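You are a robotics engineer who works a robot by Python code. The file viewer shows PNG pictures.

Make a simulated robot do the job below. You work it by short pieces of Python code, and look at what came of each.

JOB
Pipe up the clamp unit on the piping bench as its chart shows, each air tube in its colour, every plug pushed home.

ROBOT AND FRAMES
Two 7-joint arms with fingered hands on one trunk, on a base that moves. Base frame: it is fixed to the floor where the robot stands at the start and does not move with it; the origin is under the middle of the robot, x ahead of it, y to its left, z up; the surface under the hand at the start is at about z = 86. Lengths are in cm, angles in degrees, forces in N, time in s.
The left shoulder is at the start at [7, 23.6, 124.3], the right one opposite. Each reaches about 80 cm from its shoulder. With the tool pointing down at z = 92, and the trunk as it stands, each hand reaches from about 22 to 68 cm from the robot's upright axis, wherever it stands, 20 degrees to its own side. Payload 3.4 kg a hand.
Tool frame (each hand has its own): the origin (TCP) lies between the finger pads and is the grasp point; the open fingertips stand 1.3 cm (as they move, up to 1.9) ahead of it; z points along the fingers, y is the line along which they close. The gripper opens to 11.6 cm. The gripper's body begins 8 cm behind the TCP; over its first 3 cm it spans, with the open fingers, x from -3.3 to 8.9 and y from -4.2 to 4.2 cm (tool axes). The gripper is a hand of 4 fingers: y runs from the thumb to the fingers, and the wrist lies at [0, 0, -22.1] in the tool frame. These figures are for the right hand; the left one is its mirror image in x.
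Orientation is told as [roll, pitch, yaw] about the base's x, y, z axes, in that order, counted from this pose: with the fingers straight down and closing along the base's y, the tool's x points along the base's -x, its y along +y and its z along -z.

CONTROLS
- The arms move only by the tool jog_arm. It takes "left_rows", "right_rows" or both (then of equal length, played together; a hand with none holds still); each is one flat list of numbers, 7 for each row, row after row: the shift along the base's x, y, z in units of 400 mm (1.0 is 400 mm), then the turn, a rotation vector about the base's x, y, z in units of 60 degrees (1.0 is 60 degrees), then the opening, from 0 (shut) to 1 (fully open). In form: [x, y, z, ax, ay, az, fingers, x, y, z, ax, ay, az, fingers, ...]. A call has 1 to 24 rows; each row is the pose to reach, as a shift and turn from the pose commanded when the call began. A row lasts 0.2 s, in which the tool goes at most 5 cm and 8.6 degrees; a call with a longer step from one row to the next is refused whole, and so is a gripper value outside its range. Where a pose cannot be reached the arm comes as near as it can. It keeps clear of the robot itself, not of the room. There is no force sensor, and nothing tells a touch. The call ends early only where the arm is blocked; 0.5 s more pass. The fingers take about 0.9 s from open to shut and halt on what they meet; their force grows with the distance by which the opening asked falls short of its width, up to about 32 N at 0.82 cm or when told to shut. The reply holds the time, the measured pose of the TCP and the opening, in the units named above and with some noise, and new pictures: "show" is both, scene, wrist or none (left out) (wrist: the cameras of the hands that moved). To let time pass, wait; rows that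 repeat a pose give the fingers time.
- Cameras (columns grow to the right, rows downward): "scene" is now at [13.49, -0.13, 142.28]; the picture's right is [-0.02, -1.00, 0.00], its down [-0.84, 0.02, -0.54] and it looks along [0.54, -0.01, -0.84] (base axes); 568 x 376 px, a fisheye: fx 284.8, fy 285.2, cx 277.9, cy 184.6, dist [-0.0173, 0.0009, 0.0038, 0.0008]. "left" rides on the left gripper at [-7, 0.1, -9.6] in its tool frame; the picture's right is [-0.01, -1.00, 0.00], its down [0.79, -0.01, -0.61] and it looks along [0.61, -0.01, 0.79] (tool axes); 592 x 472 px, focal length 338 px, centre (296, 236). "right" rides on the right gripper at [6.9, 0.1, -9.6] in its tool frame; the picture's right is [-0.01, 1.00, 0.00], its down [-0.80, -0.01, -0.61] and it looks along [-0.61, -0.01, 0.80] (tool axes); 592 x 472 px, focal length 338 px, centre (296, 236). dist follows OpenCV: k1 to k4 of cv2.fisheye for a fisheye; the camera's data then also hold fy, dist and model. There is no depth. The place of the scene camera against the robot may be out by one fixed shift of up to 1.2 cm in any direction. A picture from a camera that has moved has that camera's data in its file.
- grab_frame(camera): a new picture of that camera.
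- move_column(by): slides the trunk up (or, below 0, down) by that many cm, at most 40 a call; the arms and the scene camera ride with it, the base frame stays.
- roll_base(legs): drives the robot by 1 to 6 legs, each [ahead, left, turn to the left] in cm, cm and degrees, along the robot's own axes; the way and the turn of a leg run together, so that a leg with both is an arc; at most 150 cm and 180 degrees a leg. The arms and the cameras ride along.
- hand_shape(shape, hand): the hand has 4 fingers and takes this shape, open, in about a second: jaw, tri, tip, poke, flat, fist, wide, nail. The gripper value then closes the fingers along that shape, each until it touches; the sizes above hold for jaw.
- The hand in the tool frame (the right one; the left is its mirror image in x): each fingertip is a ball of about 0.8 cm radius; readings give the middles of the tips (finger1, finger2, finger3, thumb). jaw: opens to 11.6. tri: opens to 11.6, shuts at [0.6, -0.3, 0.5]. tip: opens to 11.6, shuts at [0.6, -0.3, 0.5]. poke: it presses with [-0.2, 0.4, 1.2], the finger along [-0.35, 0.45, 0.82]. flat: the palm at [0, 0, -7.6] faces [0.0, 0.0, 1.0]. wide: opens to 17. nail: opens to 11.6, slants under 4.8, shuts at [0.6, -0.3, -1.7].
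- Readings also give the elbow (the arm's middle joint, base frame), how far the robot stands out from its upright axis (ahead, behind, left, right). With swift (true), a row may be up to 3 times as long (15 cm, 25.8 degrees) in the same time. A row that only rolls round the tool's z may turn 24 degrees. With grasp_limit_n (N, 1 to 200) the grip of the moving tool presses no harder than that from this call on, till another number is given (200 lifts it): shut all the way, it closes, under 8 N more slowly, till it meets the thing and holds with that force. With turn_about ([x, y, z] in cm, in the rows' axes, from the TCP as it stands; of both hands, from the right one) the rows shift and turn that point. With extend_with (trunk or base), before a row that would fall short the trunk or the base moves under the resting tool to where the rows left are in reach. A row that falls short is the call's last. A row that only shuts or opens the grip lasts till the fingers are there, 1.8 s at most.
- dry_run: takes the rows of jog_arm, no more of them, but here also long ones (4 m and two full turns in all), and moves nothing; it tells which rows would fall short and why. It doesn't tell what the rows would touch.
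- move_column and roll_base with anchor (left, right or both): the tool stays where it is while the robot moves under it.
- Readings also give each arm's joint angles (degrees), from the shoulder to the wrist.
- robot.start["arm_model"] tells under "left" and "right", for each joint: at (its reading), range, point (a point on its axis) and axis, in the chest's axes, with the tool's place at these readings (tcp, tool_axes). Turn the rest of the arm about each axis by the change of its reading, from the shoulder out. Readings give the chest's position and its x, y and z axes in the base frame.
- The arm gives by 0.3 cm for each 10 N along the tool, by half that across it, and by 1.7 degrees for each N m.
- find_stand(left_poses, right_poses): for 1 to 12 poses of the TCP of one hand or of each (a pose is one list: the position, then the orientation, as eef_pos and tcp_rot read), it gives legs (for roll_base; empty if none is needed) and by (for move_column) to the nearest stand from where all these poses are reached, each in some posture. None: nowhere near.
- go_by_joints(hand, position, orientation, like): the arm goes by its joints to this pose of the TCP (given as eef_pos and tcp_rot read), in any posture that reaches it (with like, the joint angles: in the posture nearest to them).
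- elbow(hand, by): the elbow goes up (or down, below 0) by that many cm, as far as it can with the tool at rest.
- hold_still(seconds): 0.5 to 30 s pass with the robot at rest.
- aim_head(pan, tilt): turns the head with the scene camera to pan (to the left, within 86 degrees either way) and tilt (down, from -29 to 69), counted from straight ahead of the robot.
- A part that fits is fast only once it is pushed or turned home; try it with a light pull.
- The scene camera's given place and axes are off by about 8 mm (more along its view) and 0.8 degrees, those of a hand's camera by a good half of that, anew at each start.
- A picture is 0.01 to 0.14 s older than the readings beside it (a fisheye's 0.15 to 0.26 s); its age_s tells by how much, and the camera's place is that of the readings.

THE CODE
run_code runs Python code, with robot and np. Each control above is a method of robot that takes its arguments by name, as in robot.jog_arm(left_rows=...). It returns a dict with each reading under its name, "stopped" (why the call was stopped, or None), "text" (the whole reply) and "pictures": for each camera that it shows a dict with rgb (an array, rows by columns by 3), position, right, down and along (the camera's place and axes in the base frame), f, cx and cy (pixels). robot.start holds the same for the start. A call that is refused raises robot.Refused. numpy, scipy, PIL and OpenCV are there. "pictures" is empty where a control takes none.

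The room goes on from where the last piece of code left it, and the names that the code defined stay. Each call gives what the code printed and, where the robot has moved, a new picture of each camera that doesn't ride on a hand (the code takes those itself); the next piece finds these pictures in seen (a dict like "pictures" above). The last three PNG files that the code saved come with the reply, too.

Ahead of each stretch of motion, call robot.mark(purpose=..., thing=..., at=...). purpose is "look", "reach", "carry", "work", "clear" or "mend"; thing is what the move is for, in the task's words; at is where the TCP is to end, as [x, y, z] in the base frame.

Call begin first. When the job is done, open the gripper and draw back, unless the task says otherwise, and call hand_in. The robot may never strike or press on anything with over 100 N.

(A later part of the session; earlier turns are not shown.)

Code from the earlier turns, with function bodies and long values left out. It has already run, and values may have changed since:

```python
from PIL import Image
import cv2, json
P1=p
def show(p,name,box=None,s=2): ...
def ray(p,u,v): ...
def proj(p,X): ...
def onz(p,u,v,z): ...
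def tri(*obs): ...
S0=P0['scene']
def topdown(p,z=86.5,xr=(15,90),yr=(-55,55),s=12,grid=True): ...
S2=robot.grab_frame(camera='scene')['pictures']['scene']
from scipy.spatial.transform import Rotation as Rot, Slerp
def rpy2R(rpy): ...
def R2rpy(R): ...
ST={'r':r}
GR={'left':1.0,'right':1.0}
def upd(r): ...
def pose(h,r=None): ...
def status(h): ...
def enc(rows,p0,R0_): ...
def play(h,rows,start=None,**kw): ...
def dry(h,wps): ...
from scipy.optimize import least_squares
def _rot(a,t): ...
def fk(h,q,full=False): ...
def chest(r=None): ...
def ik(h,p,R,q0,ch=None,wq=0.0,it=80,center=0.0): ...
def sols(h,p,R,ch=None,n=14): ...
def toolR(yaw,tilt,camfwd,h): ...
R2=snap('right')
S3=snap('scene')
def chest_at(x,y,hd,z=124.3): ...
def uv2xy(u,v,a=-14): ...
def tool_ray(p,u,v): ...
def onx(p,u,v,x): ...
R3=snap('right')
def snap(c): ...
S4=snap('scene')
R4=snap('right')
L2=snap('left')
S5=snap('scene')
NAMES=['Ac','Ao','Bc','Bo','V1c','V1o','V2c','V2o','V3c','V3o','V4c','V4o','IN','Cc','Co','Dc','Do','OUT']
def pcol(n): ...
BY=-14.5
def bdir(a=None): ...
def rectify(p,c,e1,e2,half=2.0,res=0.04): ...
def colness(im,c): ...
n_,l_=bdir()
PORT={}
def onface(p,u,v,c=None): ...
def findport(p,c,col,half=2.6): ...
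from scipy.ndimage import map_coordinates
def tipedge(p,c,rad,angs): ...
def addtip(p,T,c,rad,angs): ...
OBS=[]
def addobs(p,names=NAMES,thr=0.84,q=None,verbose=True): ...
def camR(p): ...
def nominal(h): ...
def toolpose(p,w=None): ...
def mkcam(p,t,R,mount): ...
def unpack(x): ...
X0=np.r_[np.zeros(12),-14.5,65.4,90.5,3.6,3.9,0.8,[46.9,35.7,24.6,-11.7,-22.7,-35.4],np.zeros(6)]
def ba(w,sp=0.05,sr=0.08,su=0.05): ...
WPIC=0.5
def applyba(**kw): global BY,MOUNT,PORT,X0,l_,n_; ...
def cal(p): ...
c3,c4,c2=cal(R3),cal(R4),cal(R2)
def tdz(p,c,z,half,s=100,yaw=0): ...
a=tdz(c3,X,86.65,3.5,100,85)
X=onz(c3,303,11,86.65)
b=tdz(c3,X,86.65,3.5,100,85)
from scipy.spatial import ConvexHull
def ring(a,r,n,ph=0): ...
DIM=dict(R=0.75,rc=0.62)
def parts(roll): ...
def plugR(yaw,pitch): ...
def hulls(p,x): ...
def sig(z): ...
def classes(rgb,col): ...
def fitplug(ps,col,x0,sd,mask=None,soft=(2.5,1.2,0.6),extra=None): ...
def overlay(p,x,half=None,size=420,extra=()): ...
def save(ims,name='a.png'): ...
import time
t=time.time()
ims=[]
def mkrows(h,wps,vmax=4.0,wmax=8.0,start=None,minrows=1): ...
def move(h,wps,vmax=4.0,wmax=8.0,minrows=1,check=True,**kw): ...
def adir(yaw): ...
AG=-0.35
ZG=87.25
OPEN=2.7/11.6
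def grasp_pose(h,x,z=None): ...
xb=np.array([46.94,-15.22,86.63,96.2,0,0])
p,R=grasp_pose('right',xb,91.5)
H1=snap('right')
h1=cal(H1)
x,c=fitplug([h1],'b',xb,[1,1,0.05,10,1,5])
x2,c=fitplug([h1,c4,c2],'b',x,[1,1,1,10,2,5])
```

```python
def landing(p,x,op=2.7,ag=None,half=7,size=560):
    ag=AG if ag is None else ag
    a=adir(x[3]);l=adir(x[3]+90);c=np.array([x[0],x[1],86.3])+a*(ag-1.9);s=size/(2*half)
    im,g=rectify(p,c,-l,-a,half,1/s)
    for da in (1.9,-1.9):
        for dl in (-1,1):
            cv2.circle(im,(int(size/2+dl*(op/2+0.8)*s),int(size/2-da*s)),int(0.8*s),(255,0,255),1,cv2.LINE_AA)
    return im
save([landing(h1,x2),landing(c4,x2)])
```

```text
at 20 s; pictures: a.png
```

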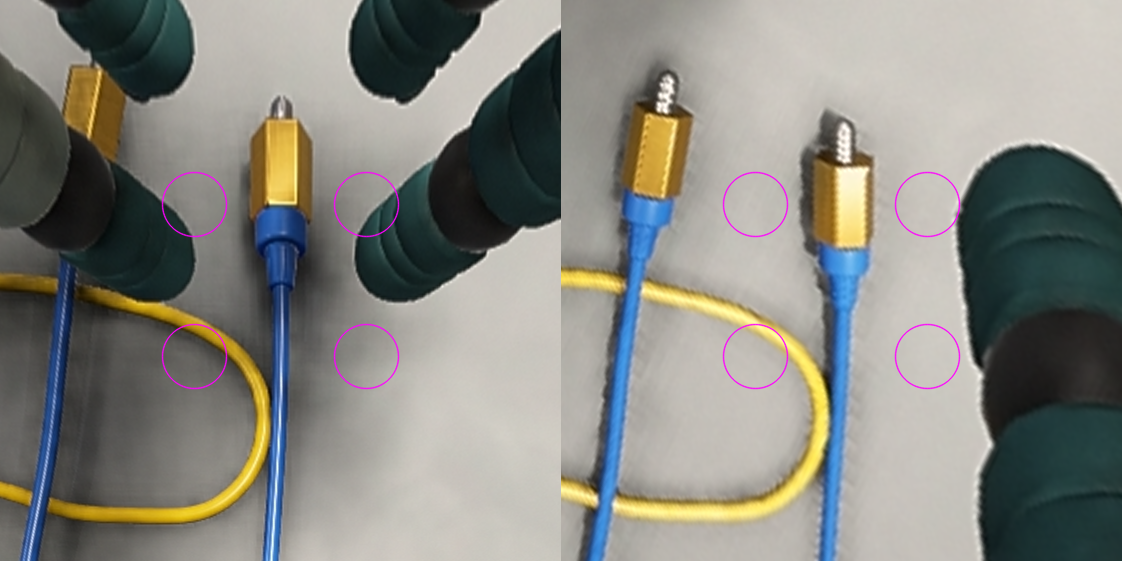

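```python
xg=x2.copy()
p,R=grasp_pose('right',xg)
r=move('right',[(p,R,OPEN)],vmax=1.6);status('right');print(p)
G0=snap('right')
SHUT=0.4/11.6
r=upd(robot.jog_arm(right_rows=[0,0,0,0,0,0,SHUT],grasp_limit_n=22));GR['right']=SHUT;status('right')
G1=snap('right')
g0,g1=cal(G0),cal(G1)
xa,c=fitplug([g0],'b',xg,[.3,.3,0.05,10,1,5]);print(xa,c)
xb_,c=fitplug([g1],'b',xg,[.3,.3,0.2,10,5,20]);print(xb_,c)
save([overlay(g0,xa,size=600),overlay(g1,xb_,size=600)]);show(G1,'b.png',s=1.5)
```

```text
right t 20.9 pos [47.53, -17.44, 87.44] rot [-0.2, 0.1, 95.8] open 2.84 stopped None
  tips [[1.94, 2.08, 0.56], [-1.88, 2.1, 0.53], [-1.89, -2.09, 0.48], [1.97, -2.16, 0.43]] q [84.5, 40.1, -111.1, 105.6, 78.3, -67.5, -131.3] elbow [28.96, -38.64, 121.67]
[ 47.23 -17.4   87.25]
right t 22.7 pos [47.53, -17.48, 87.48] rot [-0.3, 0.0, 95.8] open 0.94 stopped None
  tips [[1.89, 0.34, 0.08], [-1.88, 1.27, 0.36], [-1.87, -1.22, 0.51], [1.9, -0.68, 0.18]] q [84.5, 40.2, -111.1, 105.6, 78.3, -67.4, -131.4] elbow [28.63, -38.55, 121.73]
[ 47.14 -15.09  86.82  96.04  -0.14   2.84] 124.5
[ 47.41 -15.31  87.05  98.12  -1.66 -46.04] 76.1
at 23 s; pictures: scene, a.png, b.png
```

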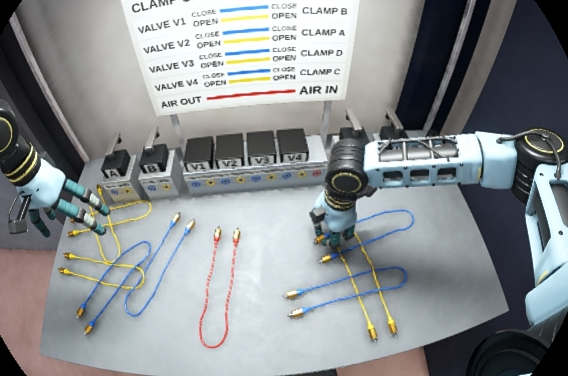

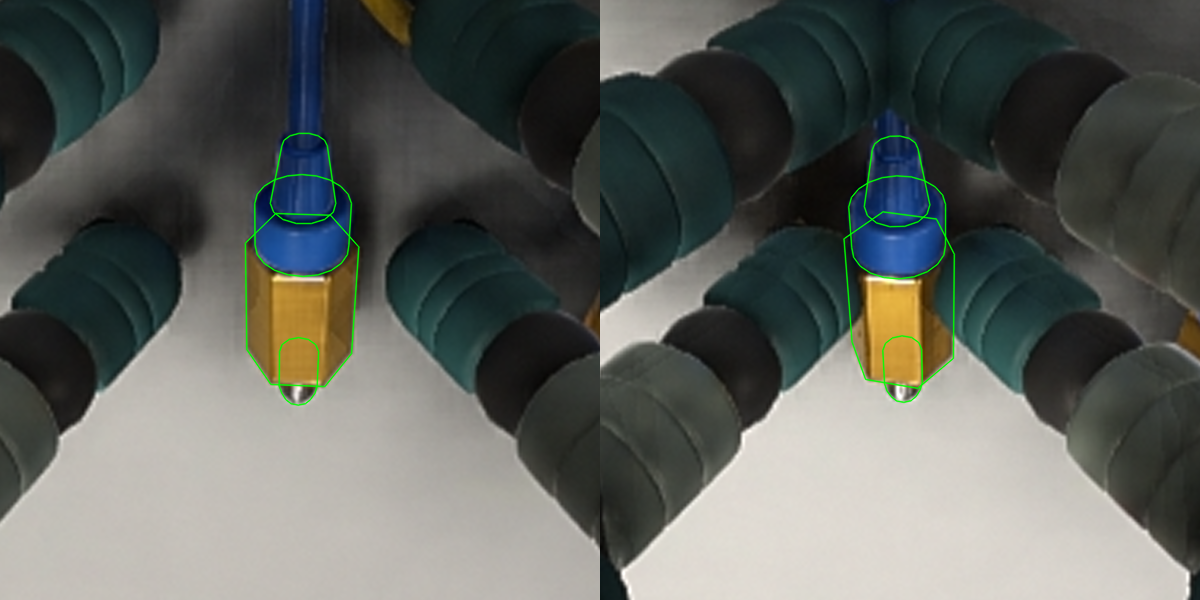

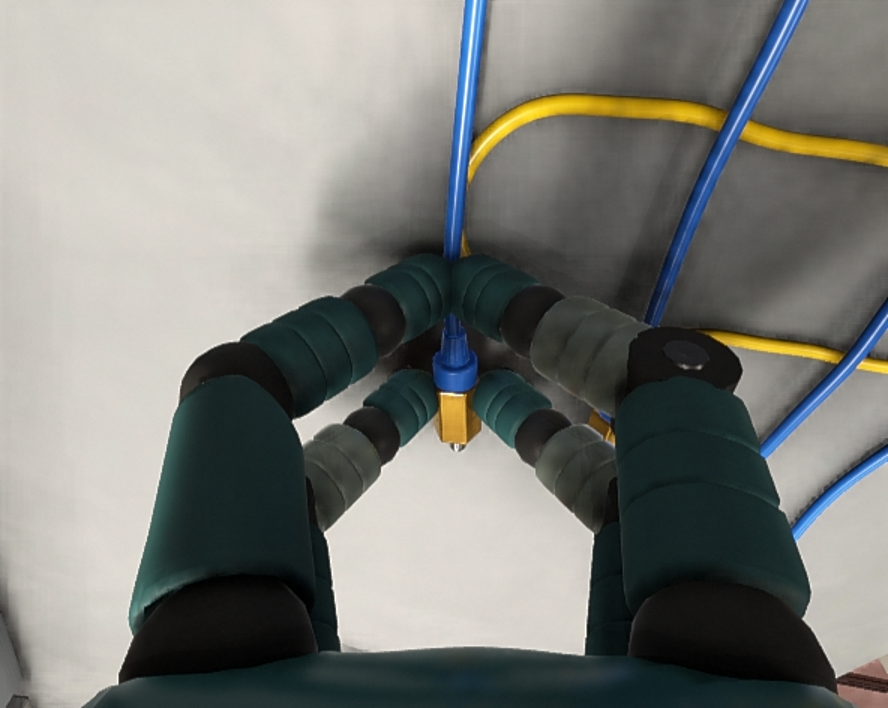

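```python
CMD={'right':(np.array([47.38,-17.48,87.3]),rpy2R([-0.2,0,95.9])),'left':pose('left')}
def relabel(h,t,R,g=0.35):
    p0,R0_=CMD[h];CMD[h]=(p0+(t-p0)*g,Rot.from_rotvec(Rot.from_matrix(R@R0_.T).as_rotvec()*g).as_matrix()@R0_)
def play(h,rows,**kw):
    while rows:
        n=len(rows) if len(rows)<=24 else int(np.ceil(len(rows)/np.ceil(len(rows)/24)))
        ch,rows=rows[:n],rows[n:]
        r=upd(robot.jog_arm(**{h+'_rows':enc(ch,*CMD[h])},**kw))
        GR[h]=ch[-1][2]; CMD[h]=(ch[-1][0],ch[-1][1])
        if r['stopped']: print('STOPPED',r['stopped']); CMD[h]=pose(h); break
    return r
def move(h,wps,vmax=4.0,wmax=8.0,minrows=1,check=True,**kw):
    rows=mkrows(h,wps,vmax,wmax,start=CMD[h],minrows=minrows)
    if check:
        sub=rows if len(rows)<=24 else [rows[i] for i in np.linspace(0,len(rows)-1,24).round().astype(int)]
        t=robot.dry_run(**{h+'_rows':enc(sub,*CMD[h])})['text']
        if 'every row is in reach' not in t: raise RuntimeError(t)
    return play(h,rows,**kw)
def status(h,full=False):
    r=ST['r'];t,R=pose(h);c,Rc=CMD[h];d=t-c
    print(h,'t',r['time_s'],'pos',t,'err(u,v,z)',np.array([d@n_,d@l_,d[2]]),'roterr',np.degrees(Rot.from_matrix(R@Rc.T).as_rotvec()).round(1),'open',r[h+'_opening'],'stop',r['stopped'])
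    if full: print('  tips',r[h+'_fingertips'],'q',r[h+'_joint angles'])
def UV(u,v,z): return n_*u+l_*v+np.array([0,0,z])
RI=lambda h: toolR(BY,0,False,h)
pre=PORT['Cc']-n_*(4.25+2.5)+[0,0,0.6]
robot.mark(purpose="carry",thing="blue air tube plug to clamp C CLOSE",at=(pre+n_*3.5).tolist())
r=move('right',[(CMD['right'][0]+[0,0,3.5],None,None),(UV(54.5,-10.5,92.5),RI('right'),None),(pre,None,None)],vmax=[1.8,4,2.5]);status('right',True)
A1=snap('right');a1=cal(A1);show(A1,'b.png',s=1.5)
t,R=a1['tcp'];x0=np.r_[t+R@[-2.25,0,0.6],BY,0,0]
x,c=fitplug([a1],'b',x0,[.3,.3,.3,5,5,5]);print(x,c,R.T@(x[:3]-t))
save([overlay(a1,x,size=700)])
```

```text
right t 28.5 pos [ 52.9  -26.17  91.74] err(u,v,z) [-0.04  0.06  0.11] roterr [-0.3  0.3  0.1] open 0.95 stop None
  tips [[1.89, 0.34, 0.08], [-1.88, 1.27, 0.36], [-1.9, -1.2, 0.34], [1.73, -0.72, 0.22]] q [86.6, 45.1, -104.1, 92.6, 86.6, -74.0, -41.2]
[ 55.57 -26.89  90.5  -12.49   1.33   9.  ] 81.9 [-2.84  0.03  1.25]
at 29 s; pictures: scene, b.png, a.png
```

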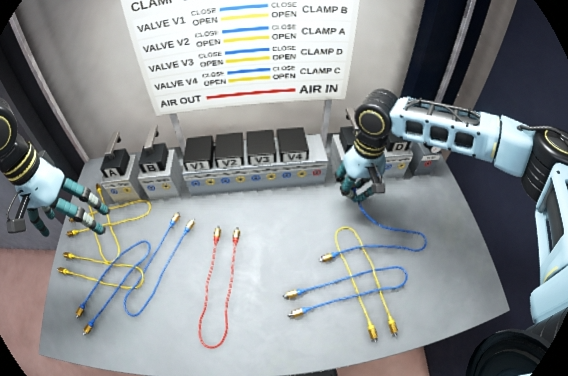

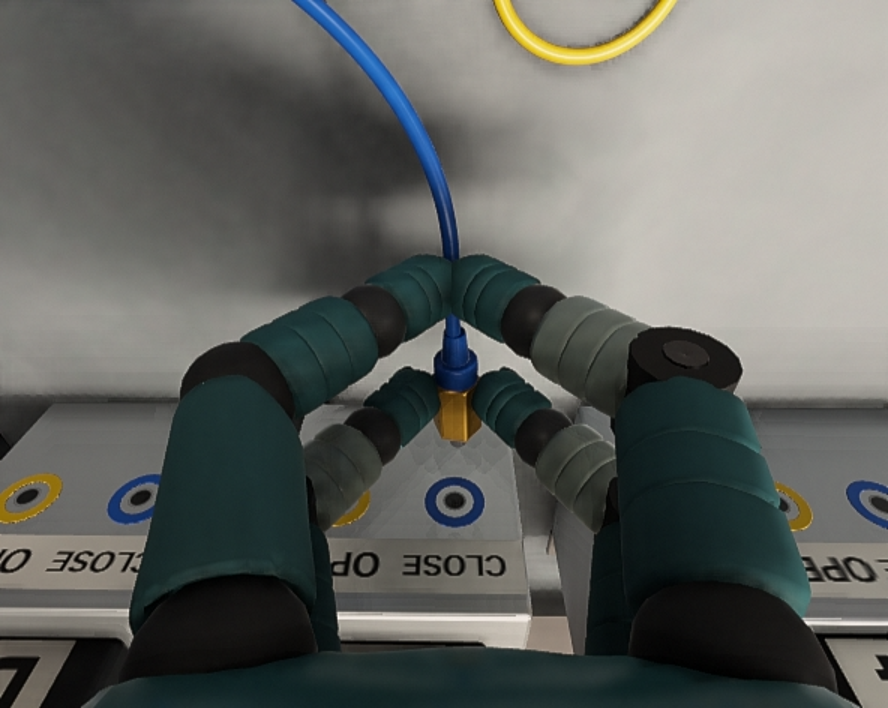

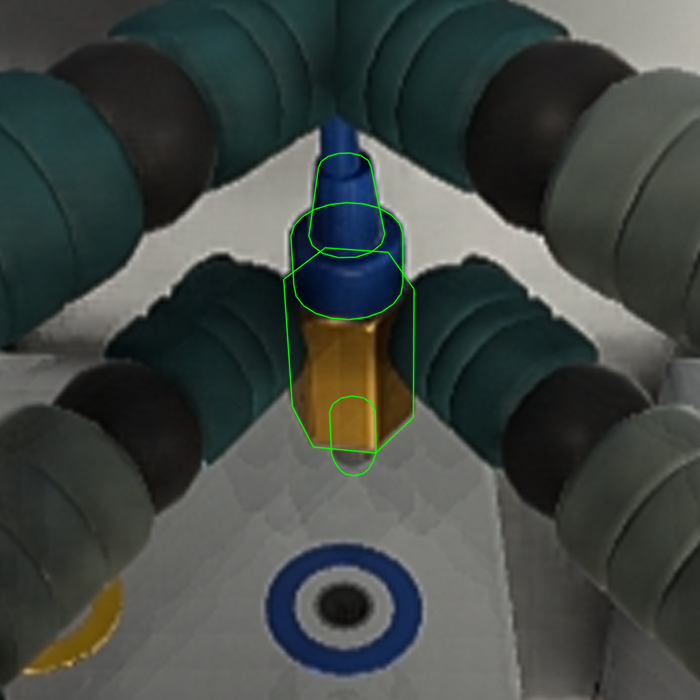

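```python
def enh(rgb,g=0.6): return (255*(rgb/255.)**g).astype(np.uint8)
def crop(p,box=(274,205,334,315),s=7,g=0.6):
    im=cv2.resize(enh(p['rgb'],g)[box[1]:box[3],box[0]:box[2]],None,fx=s,fy=s,interpolation=cv2.INTER_CUBIC)
    for v in range(box[1]//10*10+10,box[3],10):
        y=int((v-box[1]+0.5)*s);cv2.line(im,(0,y),(12,y),(255,255,0),1);cv2.putText(im,str(v),(14,y+4),0,0.4,(255,255,0),1)
    return im
def snapn(c,n=5):
    ps=[snap(c) for i in range(n)];p=ps[-1];p['rgb']=np.mean([q['rgb'].astype(np.float32) for q in ps],0).round().astype(np.uint8);return p
A1b=snapn('right')
save([crop(G0),crop(G1),crop(A1b)])
```

```text
at 29 s; pictures: a.png
```

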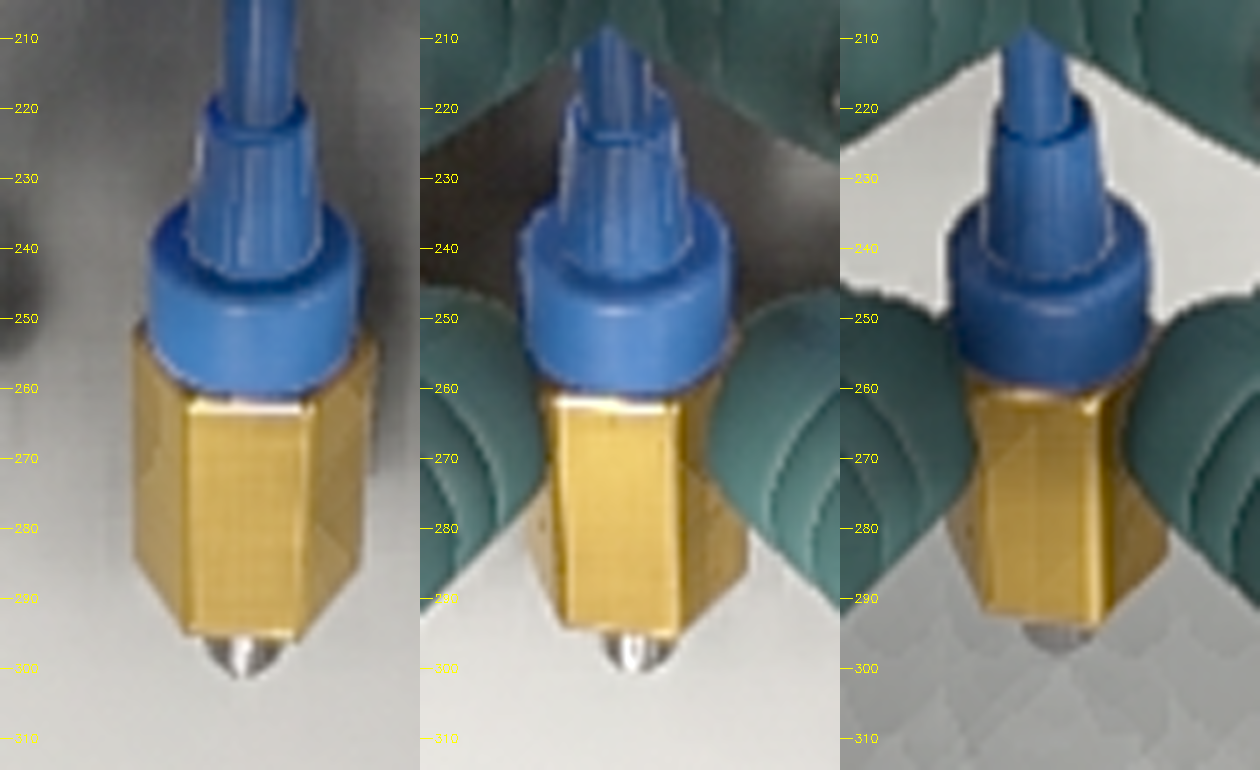

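```python
DIM.update(R=0.75,rc=0.62,ac=-1.7,ae=-2.6,r1=0.42,r2=0.29,rn=0.28,an=2.0)
def parts(roll):
    ph=np.radians(roll);D=DIM;rn=D['rn']
    return dict(hex=np.vstack([ring(-1,D['R'],6,ph),ring(1,D['R'],6,ph)]),col=np.vstack([ring(-1,D['rc'],36),ring(D['ac'],D['rc'],36)]),
      cone=np.vstack([ring(D['ac'],D['r1'],24),ring(D['ae'],D['r2'],24)]),tube=np.vstack([ring(D['ae'],0.21,10),ring(D['ae']-0.5,0.21,10)]),
      nip=np.vstack([ring(1,rn,16)]+[ring(D['an']-rn+rn*np.sin(t),rn*np.cos(t),16) for t in (0,.4,.75,1.1,1.45)]))
def tealmask(rgb):
    f=cv2.GaussianBlur(rgb.astype(np.float32),(0,0),0.8);r,g,b=f[...,0],f[...,1],f[...,2];V=f.max(-1)+8
    m=((g-r)/V>0.14)&((b-g)/V<0.12)
    m=cv2.morphologyEx(m.astype(np.uint8),cv2.MORPH_OPEN,np.ones((5,5),np.uint8))
    return cv2.dilate(m,np.ones((5,5),np.uint8))>0
def edgesamples(p,x,col,rng_,teal):
    H=hulls(p,x);f=p['rgb'].astype(np.float32);S=[]
    behind=(p['position']-x[:3]+plugR(x[3],x[4])[:,0])@plugR(x[3],x[4])[:,0]<0
    order=['tube','cone','col','hex','nip']
    for k in order[1:]:
        uv,h=H[k];V=uv[h.vertices];E=np.roll(V,-1,0)-V;L=np.linalg.norm(E,axis=1);cum=np.r_[0,np.cumsum(L)]
        for s in np.arange(0.5,cum[-1],1.3):
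            i=np.searchsorted(cum,s)-1;t=(s-cum[i])/L[i];q=V[i]+E[i]*t;nr=np.array([E[i][1],-E[i][0]])/L[i]
            if k=='hex' and min(t,1-t)*L[i]<1.0: continue
            sd={j:(H[j][1].equations@np.r_[q,1]).max() for j in order if j!=k}
            hid=[j for j in sd if sd[j]<1.2]
            if hid:
                if not (k=='col' and hid==['hex'] and behind and sd['hex']<-1.5) and not(k=='hex' and hid==['nip'] and behind and False): continue
            ui,vi=int(round(q[0])),int(round(q[1]))
            if not(6<ui<f.shape[1]-7 and 6<vi<f.shape[0]-7) or teal[vi,ui]: continue
            d=np.arange(-rng_-1,rng_+1.01,0.25);tg=np.array([-nr[1],nr[0]])
            pr=np.mean([np.stack([map_coordinates(f[...,c],[q[1]+d*nr[1]+o*tg[1],q[0]+d*nr[0]+o*tg[0]],order=1) for c in range(3)],1) for o in (-.5,.5)],0)
            g=np.linalg.norm(pr[6:]-pr[:-6],axis=1);dd=d[3:-3];j=(g*np.exp(-0.5*(dd/rng_/0.9)**2)).argmax()
            while 0<j<len(g)-1 and max(g[j-1],g[j+1])>g[j]: j+=1 if g[j+1]>g[j-1] else -1
            if j in(0,len(g)-1) or g[j]<12: continue
            lo,hi=max(j-4,0),j+5;w=np.clip(g[lo:hi]-0.6*g[j],0,None);off=(dd[lo:hi]*w).sum()/w.sum()
            S.append((k,h.vertices[i],h.vertices[(i+1)%len(V)],t,nr,q+off*nr,min(1,g[j]/45)))
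    return S
def efit(ps,col,x0,sd,xp=None,extra=None,its=(3.5,2.5,1.8,1.5),dims=(),ret=False):
    x=np.array(x0,float);xp=x.copy() if xp is None else np.array(xp,float);sd=np.array(sd,float);T=[tealmask(p['rgb']) for p in ps]
    for rg in its:
        SS=[edgesamples(p,x,col,rg,t) for p,t in zip(ps,T)]
        def res(z):
            xx=z[:6];R=plugR(xx[3],xx[4]);P_=parts(xx[5]);out=[]
            for p,S in zip(ps,SS):
                if not S: continue
                X=np.array([P_[s[0]][s[1]]*(1-s[3])+P_[s[0]][s[2]]*s[3] for s in S])@R.T+xx[:3]
                e=((np.atleast_2d(proj(p,X))-np.array([s[5] for s in S]))*np.array([s[4] for s in S])).sum(1)
                out.append(np.sign(e)*np.sqrt(np.log1p((e/0.5)**2))*np.array([s[6] for s in S])*0.7)
            out.append((xx-xp)/sd)
            if extra: out.append(extra(xx))
            return np.concatenate(out)
        so=least_squares(res,x,x_scale=[.05,.05,.05,1,1,3],max_nfev=20);x=so.x
    cov=np.linalg.inv(so.jac.T@so.jac)
    info=dict(n=sum(map(len,SS)),cost=round(2*so.cost,1),sd=np.sqrt(np.diag(cov)))
    return (x,info,SS) if ret else (x,info)
def ov2(p,x,S=None,size=420,half=None,extra=()):
    q=dict(p);q['rgb']=enh(p['rgb'],0.7);c=proj(p,x[:3]);half=half or int(3.0*p['f']/np.linalg.norm(x[:3]-p['position']));s=size/(2*half)
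    im=overlay(q,x,half,size,extra)
    for e in S or []:
        u=(e[5]-c)*s+size/2;cv2.circle(im,(int(u[0]),int(u[1])),1,(255,0,0),-1)
    return im
ims=[]
for p,x0 in [(h1,x2),(g0,xa)]:
    x,info,SS=efit([p],'b',x0,[1,1,1,10,10,10],ret=True);t,R=p['tcp'];print(x,info,R.T@(x[:3]-t));ims.append(ov2(p,x,SS[0],size=460))
    for k in ('cone','col','hex','nip'):
        P_=parts(x[5]);e=[(s[5]-proj(p,(P_[k][s[1]]*(1-s[3])+P_[k][s[2]]*s[3])@plugR(x[3],x[4]).T+x[:3]))@s[4] for s in SS[0] if s[0]==k];print('   ',k,len(e),np.round(np.median(e),2) if e else None)
a1=cal(A1b);t,R=a1['tcp'];x0=np.r_[t+R@[-2.25,0,0.65],BY+2,-3,5]
x,info,SS=efit([a1],'b',x0,[1,1,1,10,10,10],ret=True);print(x,info,R.T@(x[:3]-t));ims.append(ov2(a1,x,SS[0],size=460))
save(ims)
```

```text
[ 47.02 -15.13  86.63  95.92  -0.82   2.61] {'n': 132, 'cost': np.float64(17.9), 'sd': array([0.01, 0.07, 0.1 , 0.23, 0.7 , 3.61])} [-2.32 -0.12  4.75]
    cone 17 0.09
    col 43 -0.32
    hex 58 0.05
    nip 14 -0.1
[ 47.13 -15.04  86.76  95.93  -0.79   3.63] {'n': 157, 'cost': np.float64(18.5), 'sd': array([0.01, 0.05, 0.05, 0.17, 0.47, 2.19])} [-2.46  0.24  0.78]
    cone 18 -0.05
    col 57 -0.04
    hex 70 0.05
    nip 12 -0.21
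[ 55.35 -26.85  90.68 -12.61  -2.08   9.1 ] {'n': 88, 'cost': np.float64(12.7), 'sd': array([0.07, 0.02, 0.07, 0.21, 0.6 , 2.92])} [-2.62  0.01  1.08]
at 29 s; pictures: a.png
```

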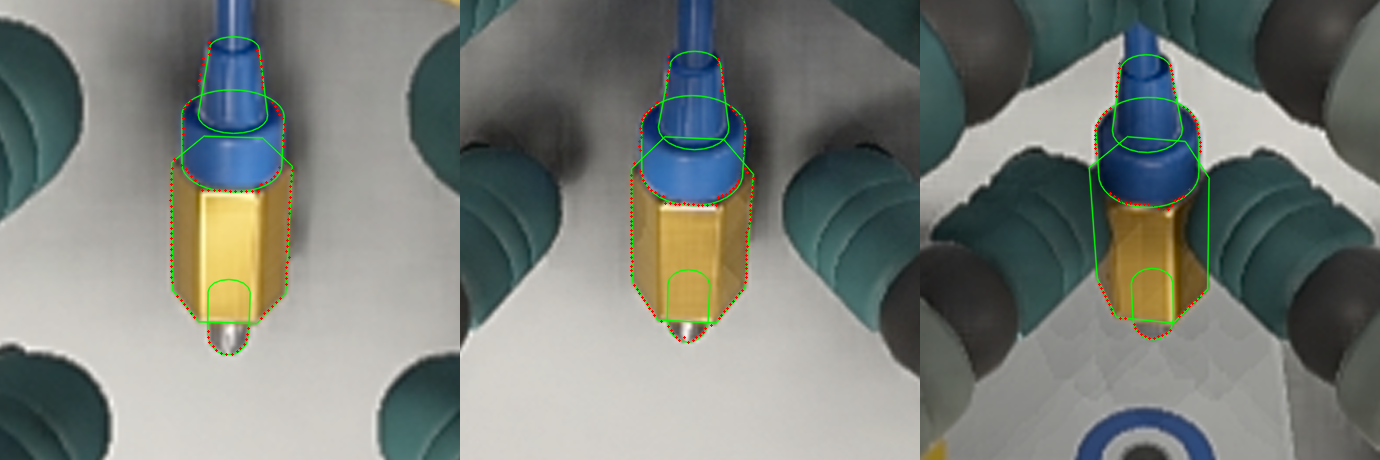

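```python
def localize(P,thr=0.9,sp=0.1,sr=0.12,verbose=True,add=False):
    q=cal(P);t,R=q['tcp'];ob=[]
    for nm in NAMES:
        uv=proj(q,PORT[nm])
        if (PORT[nm]-q['position'])@q['along']<3 or not(10<uv[0]<582 and 10<uv[1]<440): continue
        f=findport(q,PORT[nm],pcol(nm),half=1.8)
        if f and f[1]>thr: ob.append((nm,f[0],f[1]))
    if not ob:
        if verbose: print('no ports')
        return q
    mk=lambda d:mkcam(P,t+d[:3]*sp,Rot.from_rotvec(np.radians(d[3:]*sr)).as_matrix()@R,MOUNT[P['cam']])
    res=lambda d:np.r_[((np.atleast_2d(proj(mk(d),[PORT[o[0]] for o in ob]))-[o[1] for o in ob])/0.25).ravel(),d]
    s=least_squares(res,np.zeros(6));d=s.x[:3]*sp
    if verbose: print('loc',[(o[0],round(o[2],2)) for o in ob],'shift uvz',np.array([d@n_,d@l_,d[2]]),'rot',s.x[3:]*sr,'res',(s.fun[:-6]*0.25).round(1))
    if add:
        for o in ob: OBS.append((P,o[0],o[1]))
    return mk(s.x)
q=localize(A1b,add=True)
applyba()
q=localize(A1b)
def held(q,col,ax=-2.4,z0=0.85,sax=0.04,sz=0.3,x0=None):
    h=q['cam'];t,R=q['tcp'];sg=1 if h=='right' else -1
    fw=-sg*R[:,0];yaw=np.degrees(np.arctan2(fw[1],fw[0]));pit=np.degrees(np.arcsin(fw[2]))
    xp=np.r_[t+R@[sg*ax,0,z0],yaw,pit,0]
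    ex=lambda xx:np.array([(sg*(R.T@(xx[:3]-t))[0]-ax)/sax,((R.T@(xx[:3]-t))[2]-z0)/sz])
    if x0 is None: x0,_=fitplug([q],col,xp,[.3,.3,.3,5,4,8],extra=lambda xx:ex(xx)*3,soft=(2,0.8))
    x,info,SS=efit([q],col,x0,[1,1,1,10,8,20],xp=xp,extra=lambda xx:ex(xx)*2,ret=True)
    loc=R.T@(x[:3]-t);print('held: tool',loc,'dyaw %.1f dpitch %.1f roll %.0f'%((x[3]-yaw+180)%360-180,x[4]-pit,x[5]),'n',info['n'],'cost',info['cost'])
    return x,SS[0]
def tiperr(x,nm):
    d=x[:3]+plugR(x[3],x[4])[:,0]*2.0-PORT[nm];return np.array([d@n_,d@l_,d[2],x[3]-BY,x[4]])
x,S=held(q,'b',ax=-2.45);print('tip-port u,v,z,yaw,pitch',tiperr(x,'Cc'))
save([ov2(q,x,S,size=600)])
```

```text
loc [('Cc', 0.98), ('Do', 0.93)] shift uvz [-0.08 -0.03 -0.06] rot [-0.03  0.02  0.01] res [ 0.  -0.1 -0.   0. ]
w 0.5 cost 13.3 px rms [0.03, 0.04, 0.03, 0.04, 0.07, 0.06, 0.02] tips [0.04, -0.012, -0.067, 0.016, 0.003, -0.019, -0.009, 0.044, -0.009, -0.024]
 right [ 1.06 -0.44 -0.7   0.15 -0.19 -0.61] left [-0.54 -0.31 -0.3   0.07 -0.31  0.28]
 sd [0.05 0.03 0.08 0.07 0.11 0.11 0.06 0.07 0.08 0.21 0.18 0.17 0.14 0.08 0.1  0.01 0.02 0.02]
 bench [-14.72  64.65  91.1    3.6    3.98   0.77] [ 47.17  36.2   24.54 -11.91 -22.89 -35.35] [-0.    0.   -0.    0.   -0.01  0.01]
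 view [0.5 0.4 0.7 0.6 0.4 0.5 0.3]
loc [('Cc', 0.98), ('Do', 0.93)] shift uvz [-0.02 -0.01 -0.01] rot [-0.02  0.01  0.01] res [ 0. -0. -0.  0.]
held: tool [-2.46  0.01  0.9 ] dyaw 2.1 dpitch -2.7 roll 9 n 90 cost 17.1
tip-port u,v,z,yaw,pitch [-2.48  0.08 -0.36  2.21 -2.87]
at 29 s; pictures: a.png
```

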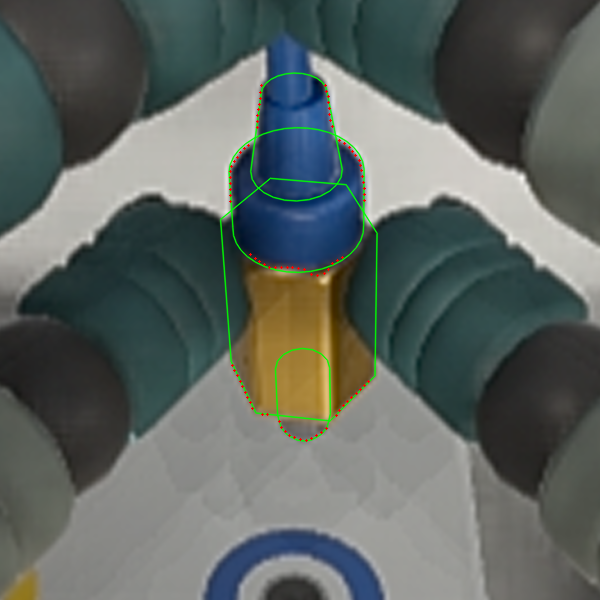

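```python
def aligned(q,x,nm,gap,dz=0.0,dv=0.0,k=1.0):
    """tool pose that puts the nipple tip 'gap' before the port"""
    t,R=q['tcp'];Rp=plugR(x[3],x[4]);Rd=plugR(BY+(1-k)*(x[3]-BY),(1-k)*x[4]);D=Rd@Rp.T;tip=x[:3]+Rp[:,0]*2.0
    return PORT[nm]-n_*gap+l_*dv+[0,0,dz]+D@(t-tip),D@R
CMD['right']=q['tcp']
p,R=aligned(q,x,'Cc',0.3)
robot.mark(purpose="work",thing="blue air tube plug into clamp C CLOSE",at=(p+n_*1.3).tolist())
p1,_=aligned(q,x,'Cc',1.2)
r=move('right',[(p1,R,None),(p,R,None)],vmax=0.8);status('right',True)
A2=snapn('right',3);q=localize(A2)
x,S=held(q,'b',ax=-2.45);print('tip-port u,v,z,yaw,pitch',tiperr(x,'Cc'))
d=q['tcp'][0]-CMD['right'][0];print('true-cmd',d@n_,d@l_,d[2])
def hole(nm,r=0.35): 
    t=np.linspace(0,2*np.pi,24);return PORT[nm]+np.outer(np.cos(t),l_)*r+np.outer(np.sin(t),[0,0,1])*r
save([ov2(q,x,S,size=600,extra=[hole('Cc'),hole('Cc',1.02)]),cv2.resize(crop(A2,(264,250,344,330),8),(600,600))])
```

```text
right t 29.8 pos [ 55.01 -26.61  91.82] err(u,v,z) [ 0.11  0.07 -0.06] roterr [-0.1 -0.3 -0.1] open 0.95 stop None
  tips [[1.89, 0.34, 0.08], [-1.88, 1.27, 0.36], [-1.9, -1.2, 0.34], [1.73, -0.72, 0.22]] q [86.2, 43.6, -103.4, 89.6, 84.6, -72.1, -39.8]
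loc [('V4o', 0.98), ('Dc', 0.98)] shift uvz [ 0.1  -0.03 -0.1 ] rot [ 0.05 -0.   -0.05] res [-0.  0.  0. -0.]
held: tool [-2.46  0.01  0.89] dyaw 2.1 dpitch -2.4 roll 11 n 89 cost 24.2
tip-port u,v,z,yaw,pitch [-0.13 -0.02 -0.06 -0.12  0.55]
true-cmd 0.1667890222356645 -0.005925596851928158 -0.10541153390859392
at 30 s; pictures: scene, a.png
```

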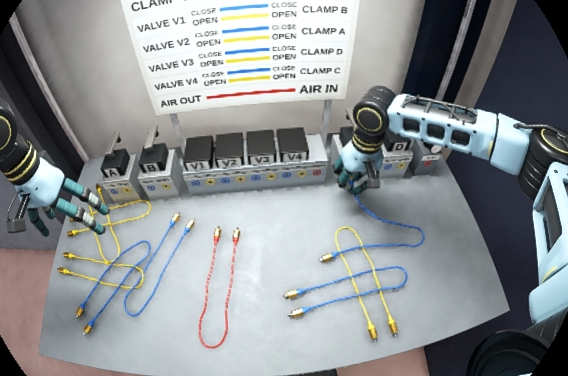

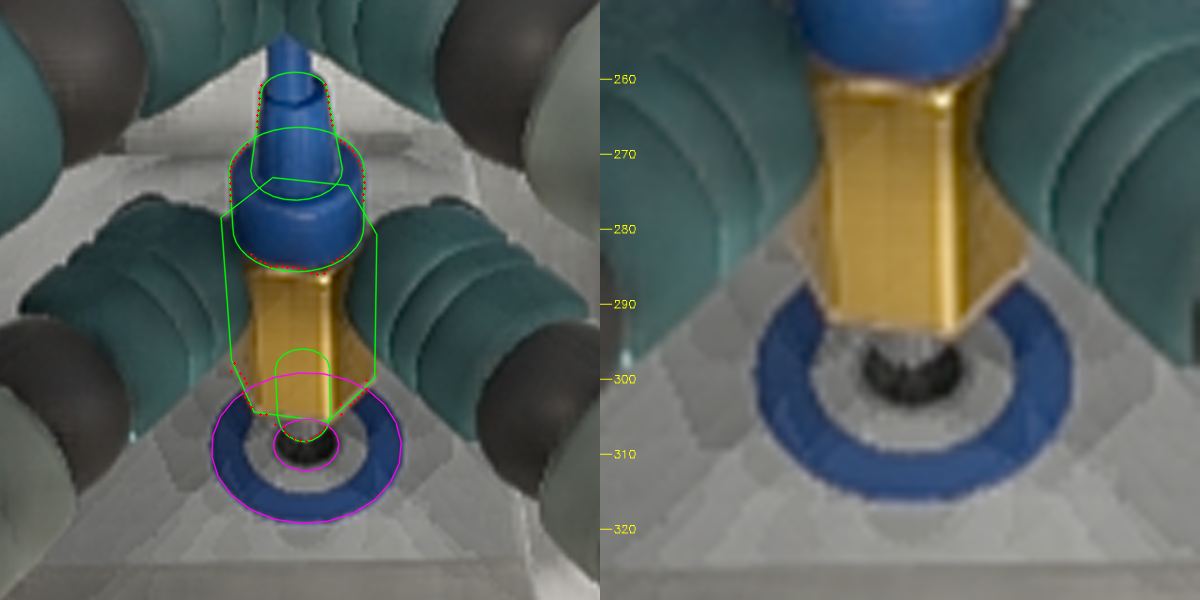

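```python
def nudge(h,du=0,dv=0,dz=0,g=None,vmax=0.4,minrows=1,**kw):
    return move(h,[(CMD[h][0]+n_*du+l_*dv+[0,0,dz],None,g)],vmax=vmax,minrows=minrows,check=False,**kw)
def check(h,nm,col,ax,x0=None,sax=0.04,name='a.png',n=3,z0=0.85):
    P=snapn(h,n);q=localize(P,verbose=False)
    x,S=held(q,col,ax=ax,sax=sax,z0=z0);d=q['tcp'][0]-CMD[h][0]
    print('  tip-port u,v,z,yaw,pitch',tiperr(x,nm),' true-cmd',np.array([d@n_,d@l_,d[2]]))
    c=proj(q,x[:3]+n_*0.6).astype(int)
    save([ov2(q,x,S,size=520,extra=[hole(nm),hole(nm,1.02)]),cv2.resize(crop(P,(c[0]-40,c[1]-40,c[0]+40,c[1]+40),7),(520,520))],name)
    return P,q,x
r=nudge('right',0.8,0.02,0.06);status('right',True)
A3,q,x=check('right','Cc','b',-2.45)
```

```text
right t 31.1 pos [ 55.82 -26.77  91.84] err(u,v,z) [ 0.14  0.1  -0.1 ] roterr [-0.1 -0.3 -0.1] open 0.56 stop None
  tips [[1.96, 0.51, 0.22], [-1.85, 0.67, 0.34], [-1.91, -0.59, 0.27], [1.91, -0.78, 0.35]] q [85.9, 42.3, -102.9, 87.1, 85.1, -72.2, -41.0]
held: tool [-2.45  0.16  0.94] dyaw 3.1 dpitch -2.0 roll 0 n 23 cost 5.5
  tip-port u,v,z,yaw,pitch [ 0.69  0.22 -0.08  0.92  1.  ]  true-cmd [ 0.19  0.03 -0.15]
at 31 s; pictures: scene, a.png
```

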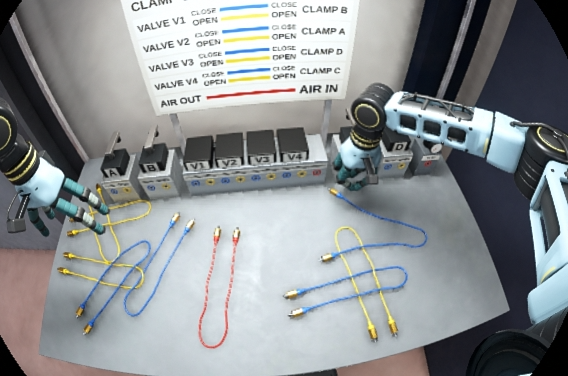

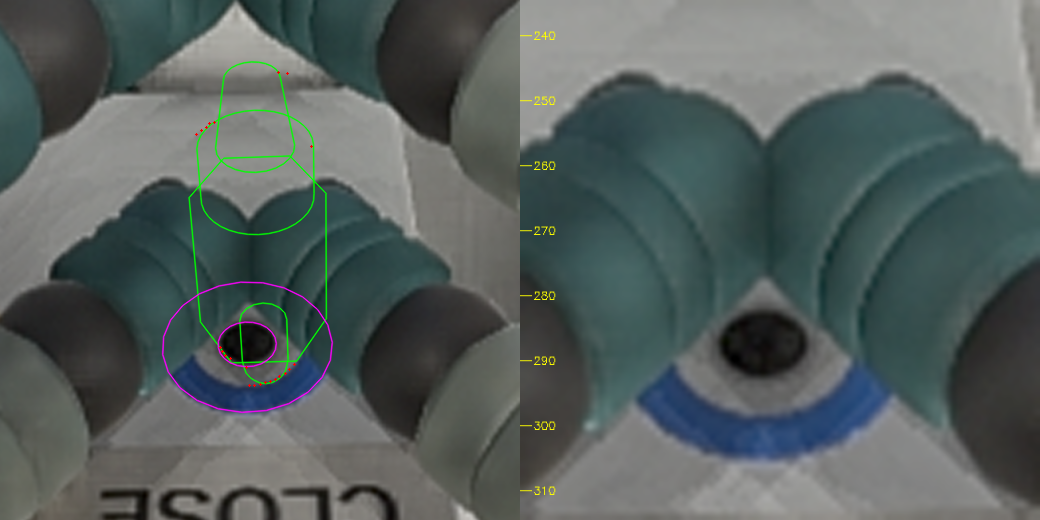

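```python
# calibrate the scene camera mount from ports seen in earlier scene pictures
SOBS=[]
for p in (S0,P1,S2,S3,S4,S5):
    s=''
    for nm in NAMES:
        f=findport(p,PORT[nm],pcol(nm),half=3.2)
        if f and f[1]>0.72: SOBS.append((p,PORT[nm],f[0]));s+=f' {nm}:{f[1]:.2f}'
    print(s)
known=[('b',[42.26,-14.55,86.65,86,0,0]),('r',[54.83,1.71,86.65,-24.8,0,0]),('b',[37.69,-4.79,86.65,84,0,0]),('b',[46.99,-15.16,86.65,96,0,0])]
def scal(p,d=None):
    d=SD if d is None else d;R=camR(p);Rc=R@Rot.from_rotvec(np.radians(d[3:])).as_matrix();q=dict(p);q.update(position=p['position']+R@d[:3],right=Rc[:,0],down=Rc[:,1],along=Rc[:,2]);return q
for (c,x_),uv in zip(known,[(653,519),(474,468),(584,589),(642,480)]): SOBS+= [(S5,np.array(x_[:3]),np.array(uv)/2-0.25)]*2
s=least_squares(lambda d:np.r_[np.concatenate([(proj(scal(p,d),X)-uv)/0.5 for p,X,uv in SOBS]),d/1.2],np.zeros(6),loss='soft_l1');SD=s.x;print(SD,np.sqrt((s.fun[:-6]**2).mean())*0.5)
S6=snapn('scene',4);Image.fromarray(topdown(scal(S6),86.6,(15,75),(-55,25),14)).save('a.png')
```

```text
V2c:0.72


 Dc:0.72


[-0.32 -0.57  0.75 -0.67 -0.55  0.73] 0.49016951122898483
at 31 s; pictures: a.png
```

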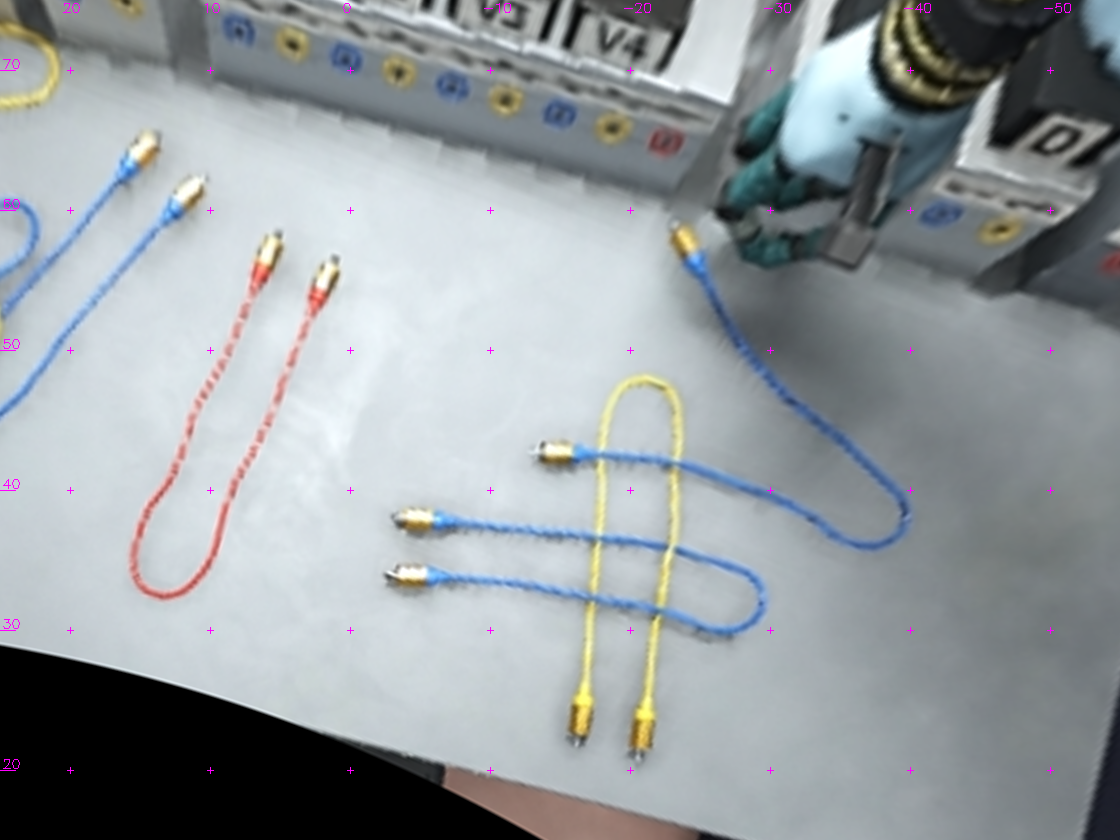

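```python
xb=np.array([42.4,-14.6,86.65,86,0,0])
p,R=grasp_pose('right',xb,91.5)
robot.mark(purpose="reach",thing="blue air tube, other plug",at=grasp_pose('right',xb)[0].tolist())
r=move('right',[(CMD['right'][0]-n_*5+[0,0,1],None,0.2),(p,R,0.6)],vmax=[2.5,4])
r=upd(robot.hand_shape(shape='nail',hand='right'));GR['right']=r['right_opening']/11.6;status('right',True)
r=move('right',[(p-[0,0,1.0],R,2.6/11.6)],minrows=5);status('right',True)
H2=snap('right');h2=cal(H2);show(H2,'a.png',s=2)
S7=snapn('scene',4);c=proj(scal(S7),p).astype(int);show(S7,'b.png',(c[0]-45,c[1]-55,c[0]+45,c[1]+25),8)
```

```text
right t 35.8 pos [ 42.3  -16.93  91.45] err(u,v,z) [ 0.08 -0.07 -0.05] roterr [ 0.2  0.2 -0.1] open 11.54 stop None
  tips [[1.93, 6.51, 0.49], [-1.85, 6.54, 0.54], [-1.95, -6.48, 0.52], [1.9, -6.57, 0.52]] q [90.1, 47.9, -111.1, 121.5, 78.9, -72.0, -114.6]
right t 37.3 pos [ 42.43 -16.84  90.49] err(u,v,z) [ 0.18  0.05 -0.01] roterr [ 0.2  0.2 -0.1] open 2.89 stop None
  tips [[1.82, 2.39, -1.68], [-1.94, 2.27, -1.69], [-1.87, -2.42, -1.56], [1.88, -2.48, -1.56]] q [89.0, 47.2, -111.6, 120.5, 77.8, -71.1, -114.6]
at 37 s; pictures: scene, a.png, b.png
```

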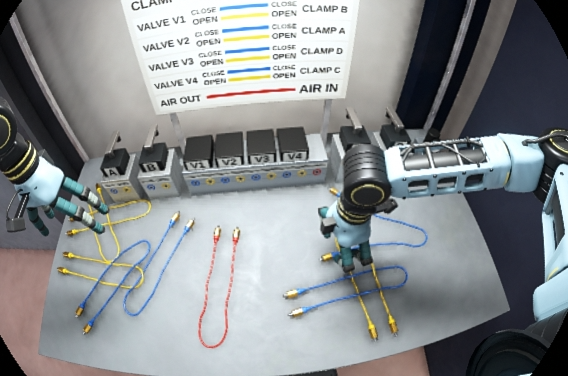

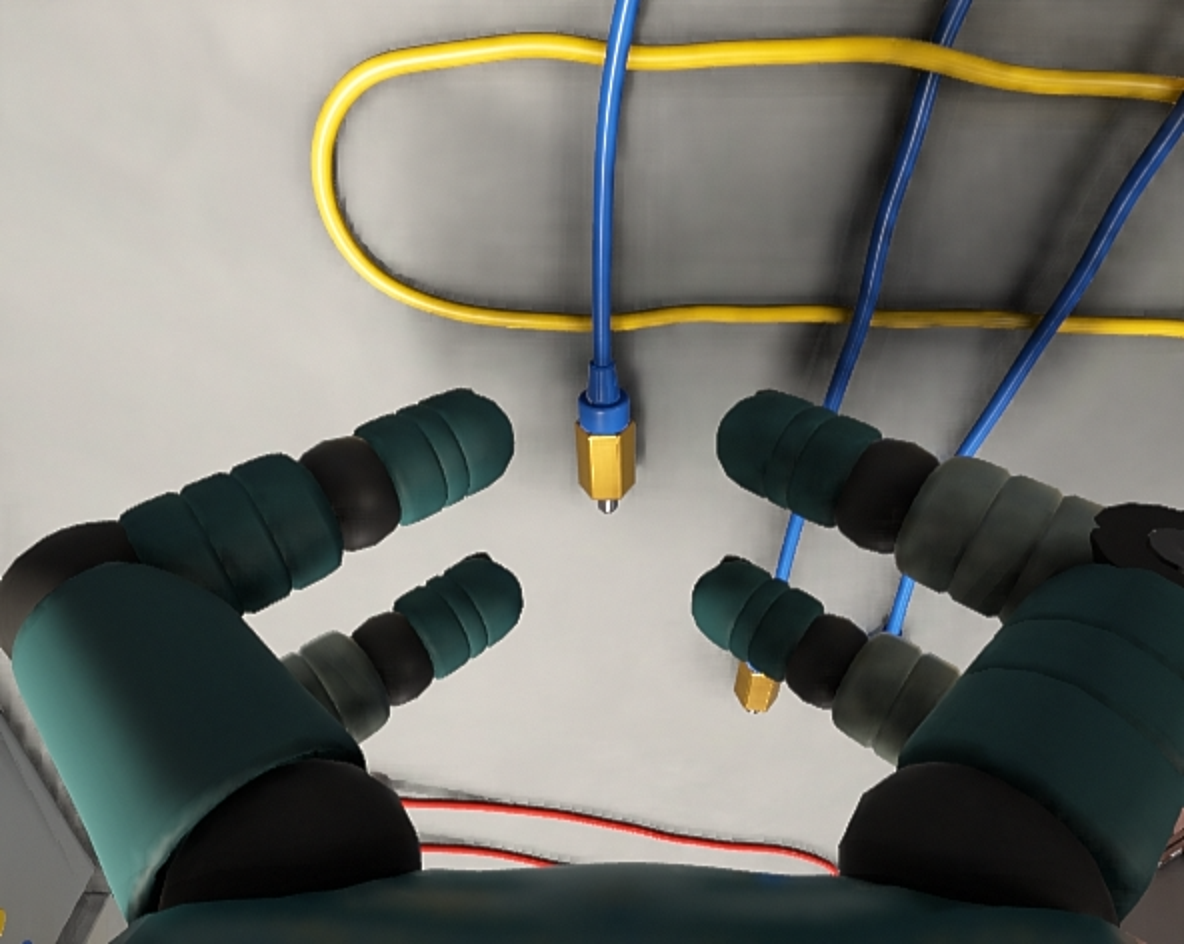

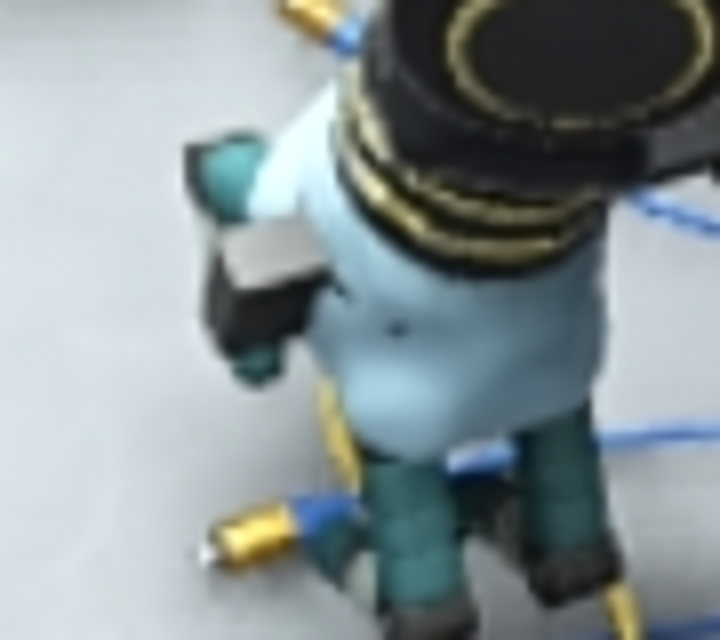

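```python
def lying(p,col,x0,z=86.67):
    x,c=fitplug([p],col,np.r_[x0[:2],z,x0[3],0,0],[1,1,0.03,12,1,3])
    x,info,SS=efit([p],col,x,[1,1,0.05,10,1.5,10],xp=np.r_[x[:2],z,x[3],0,0],ret=True);print('lying',x,info['n'],info['cost']);return x,SS[0]
xg,S=lying(h2,'b',xb)
for u,v in [(470,440),(345,490),(180,540),(70,575),(487,600),(392,657),(320,700)]:
    print((u,v),onx(h2,u/2,v/2,1.9 if v<590 else -1.9))
save([landing(h2,xg,2.6,-0.5),ov2(h2,xg,S,size=560)])
```

```text
lying [ 42.69 -14.5   86.66  88.19  -1.25   1.36] 138 19.1
(470, 440) [ 1.9  -2.24 -1.64]
(345, 490) [ 1.9  -3.83 -2.88]
(180, 540) [ 1.9  -5.66 -3.92]
(70, 575) [ 1.9  -6.71 -4.54]
(487, 600) [-1.9  -2.35 -1.54]
(392, 657) [-1.9  -3.85 -2.87]
(320, 700) [-1.9  -4.84 -3.73]
Traceback (most recent call last):
  File "code32", line 8, in <module>
    save([landing(h2,xg,2.6,-0.5),ov2(h2,xg,S,size=560)])
    ~~~~^^^^^^^^^^^^^^^^^^^^^^^^^^^^^^^^^^^^^^^^^^^^^^^^^
  File "code20", line 66, in save
    def save(ims,name='a.png'): Image.fromarray(np.hstack(ims)).save(name)
                                                ~~~~~~~~~^^^^^
ValueError: all the input array dimensions except for the concatenation axis must match exactly, but along dimension 0, the array at index 0 has size 561 and the array at index 1 has size 560
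at 37 s; pictures: none, as the robot has not moved
```

```python
def save(ims,name='a.png'):
    H=max(i.shape[0] for i in ims);Image.fromarray(np.hstack([np.pad(i,((0,H-i.shape[0]),(0,0),(0,0))) for i in ims])).save(name)
save([landing(h2,xg,2.6,-0.5),ov2(h2,xg,S,size=560)])
```

```text
at 37 s; pictures: a.png
```

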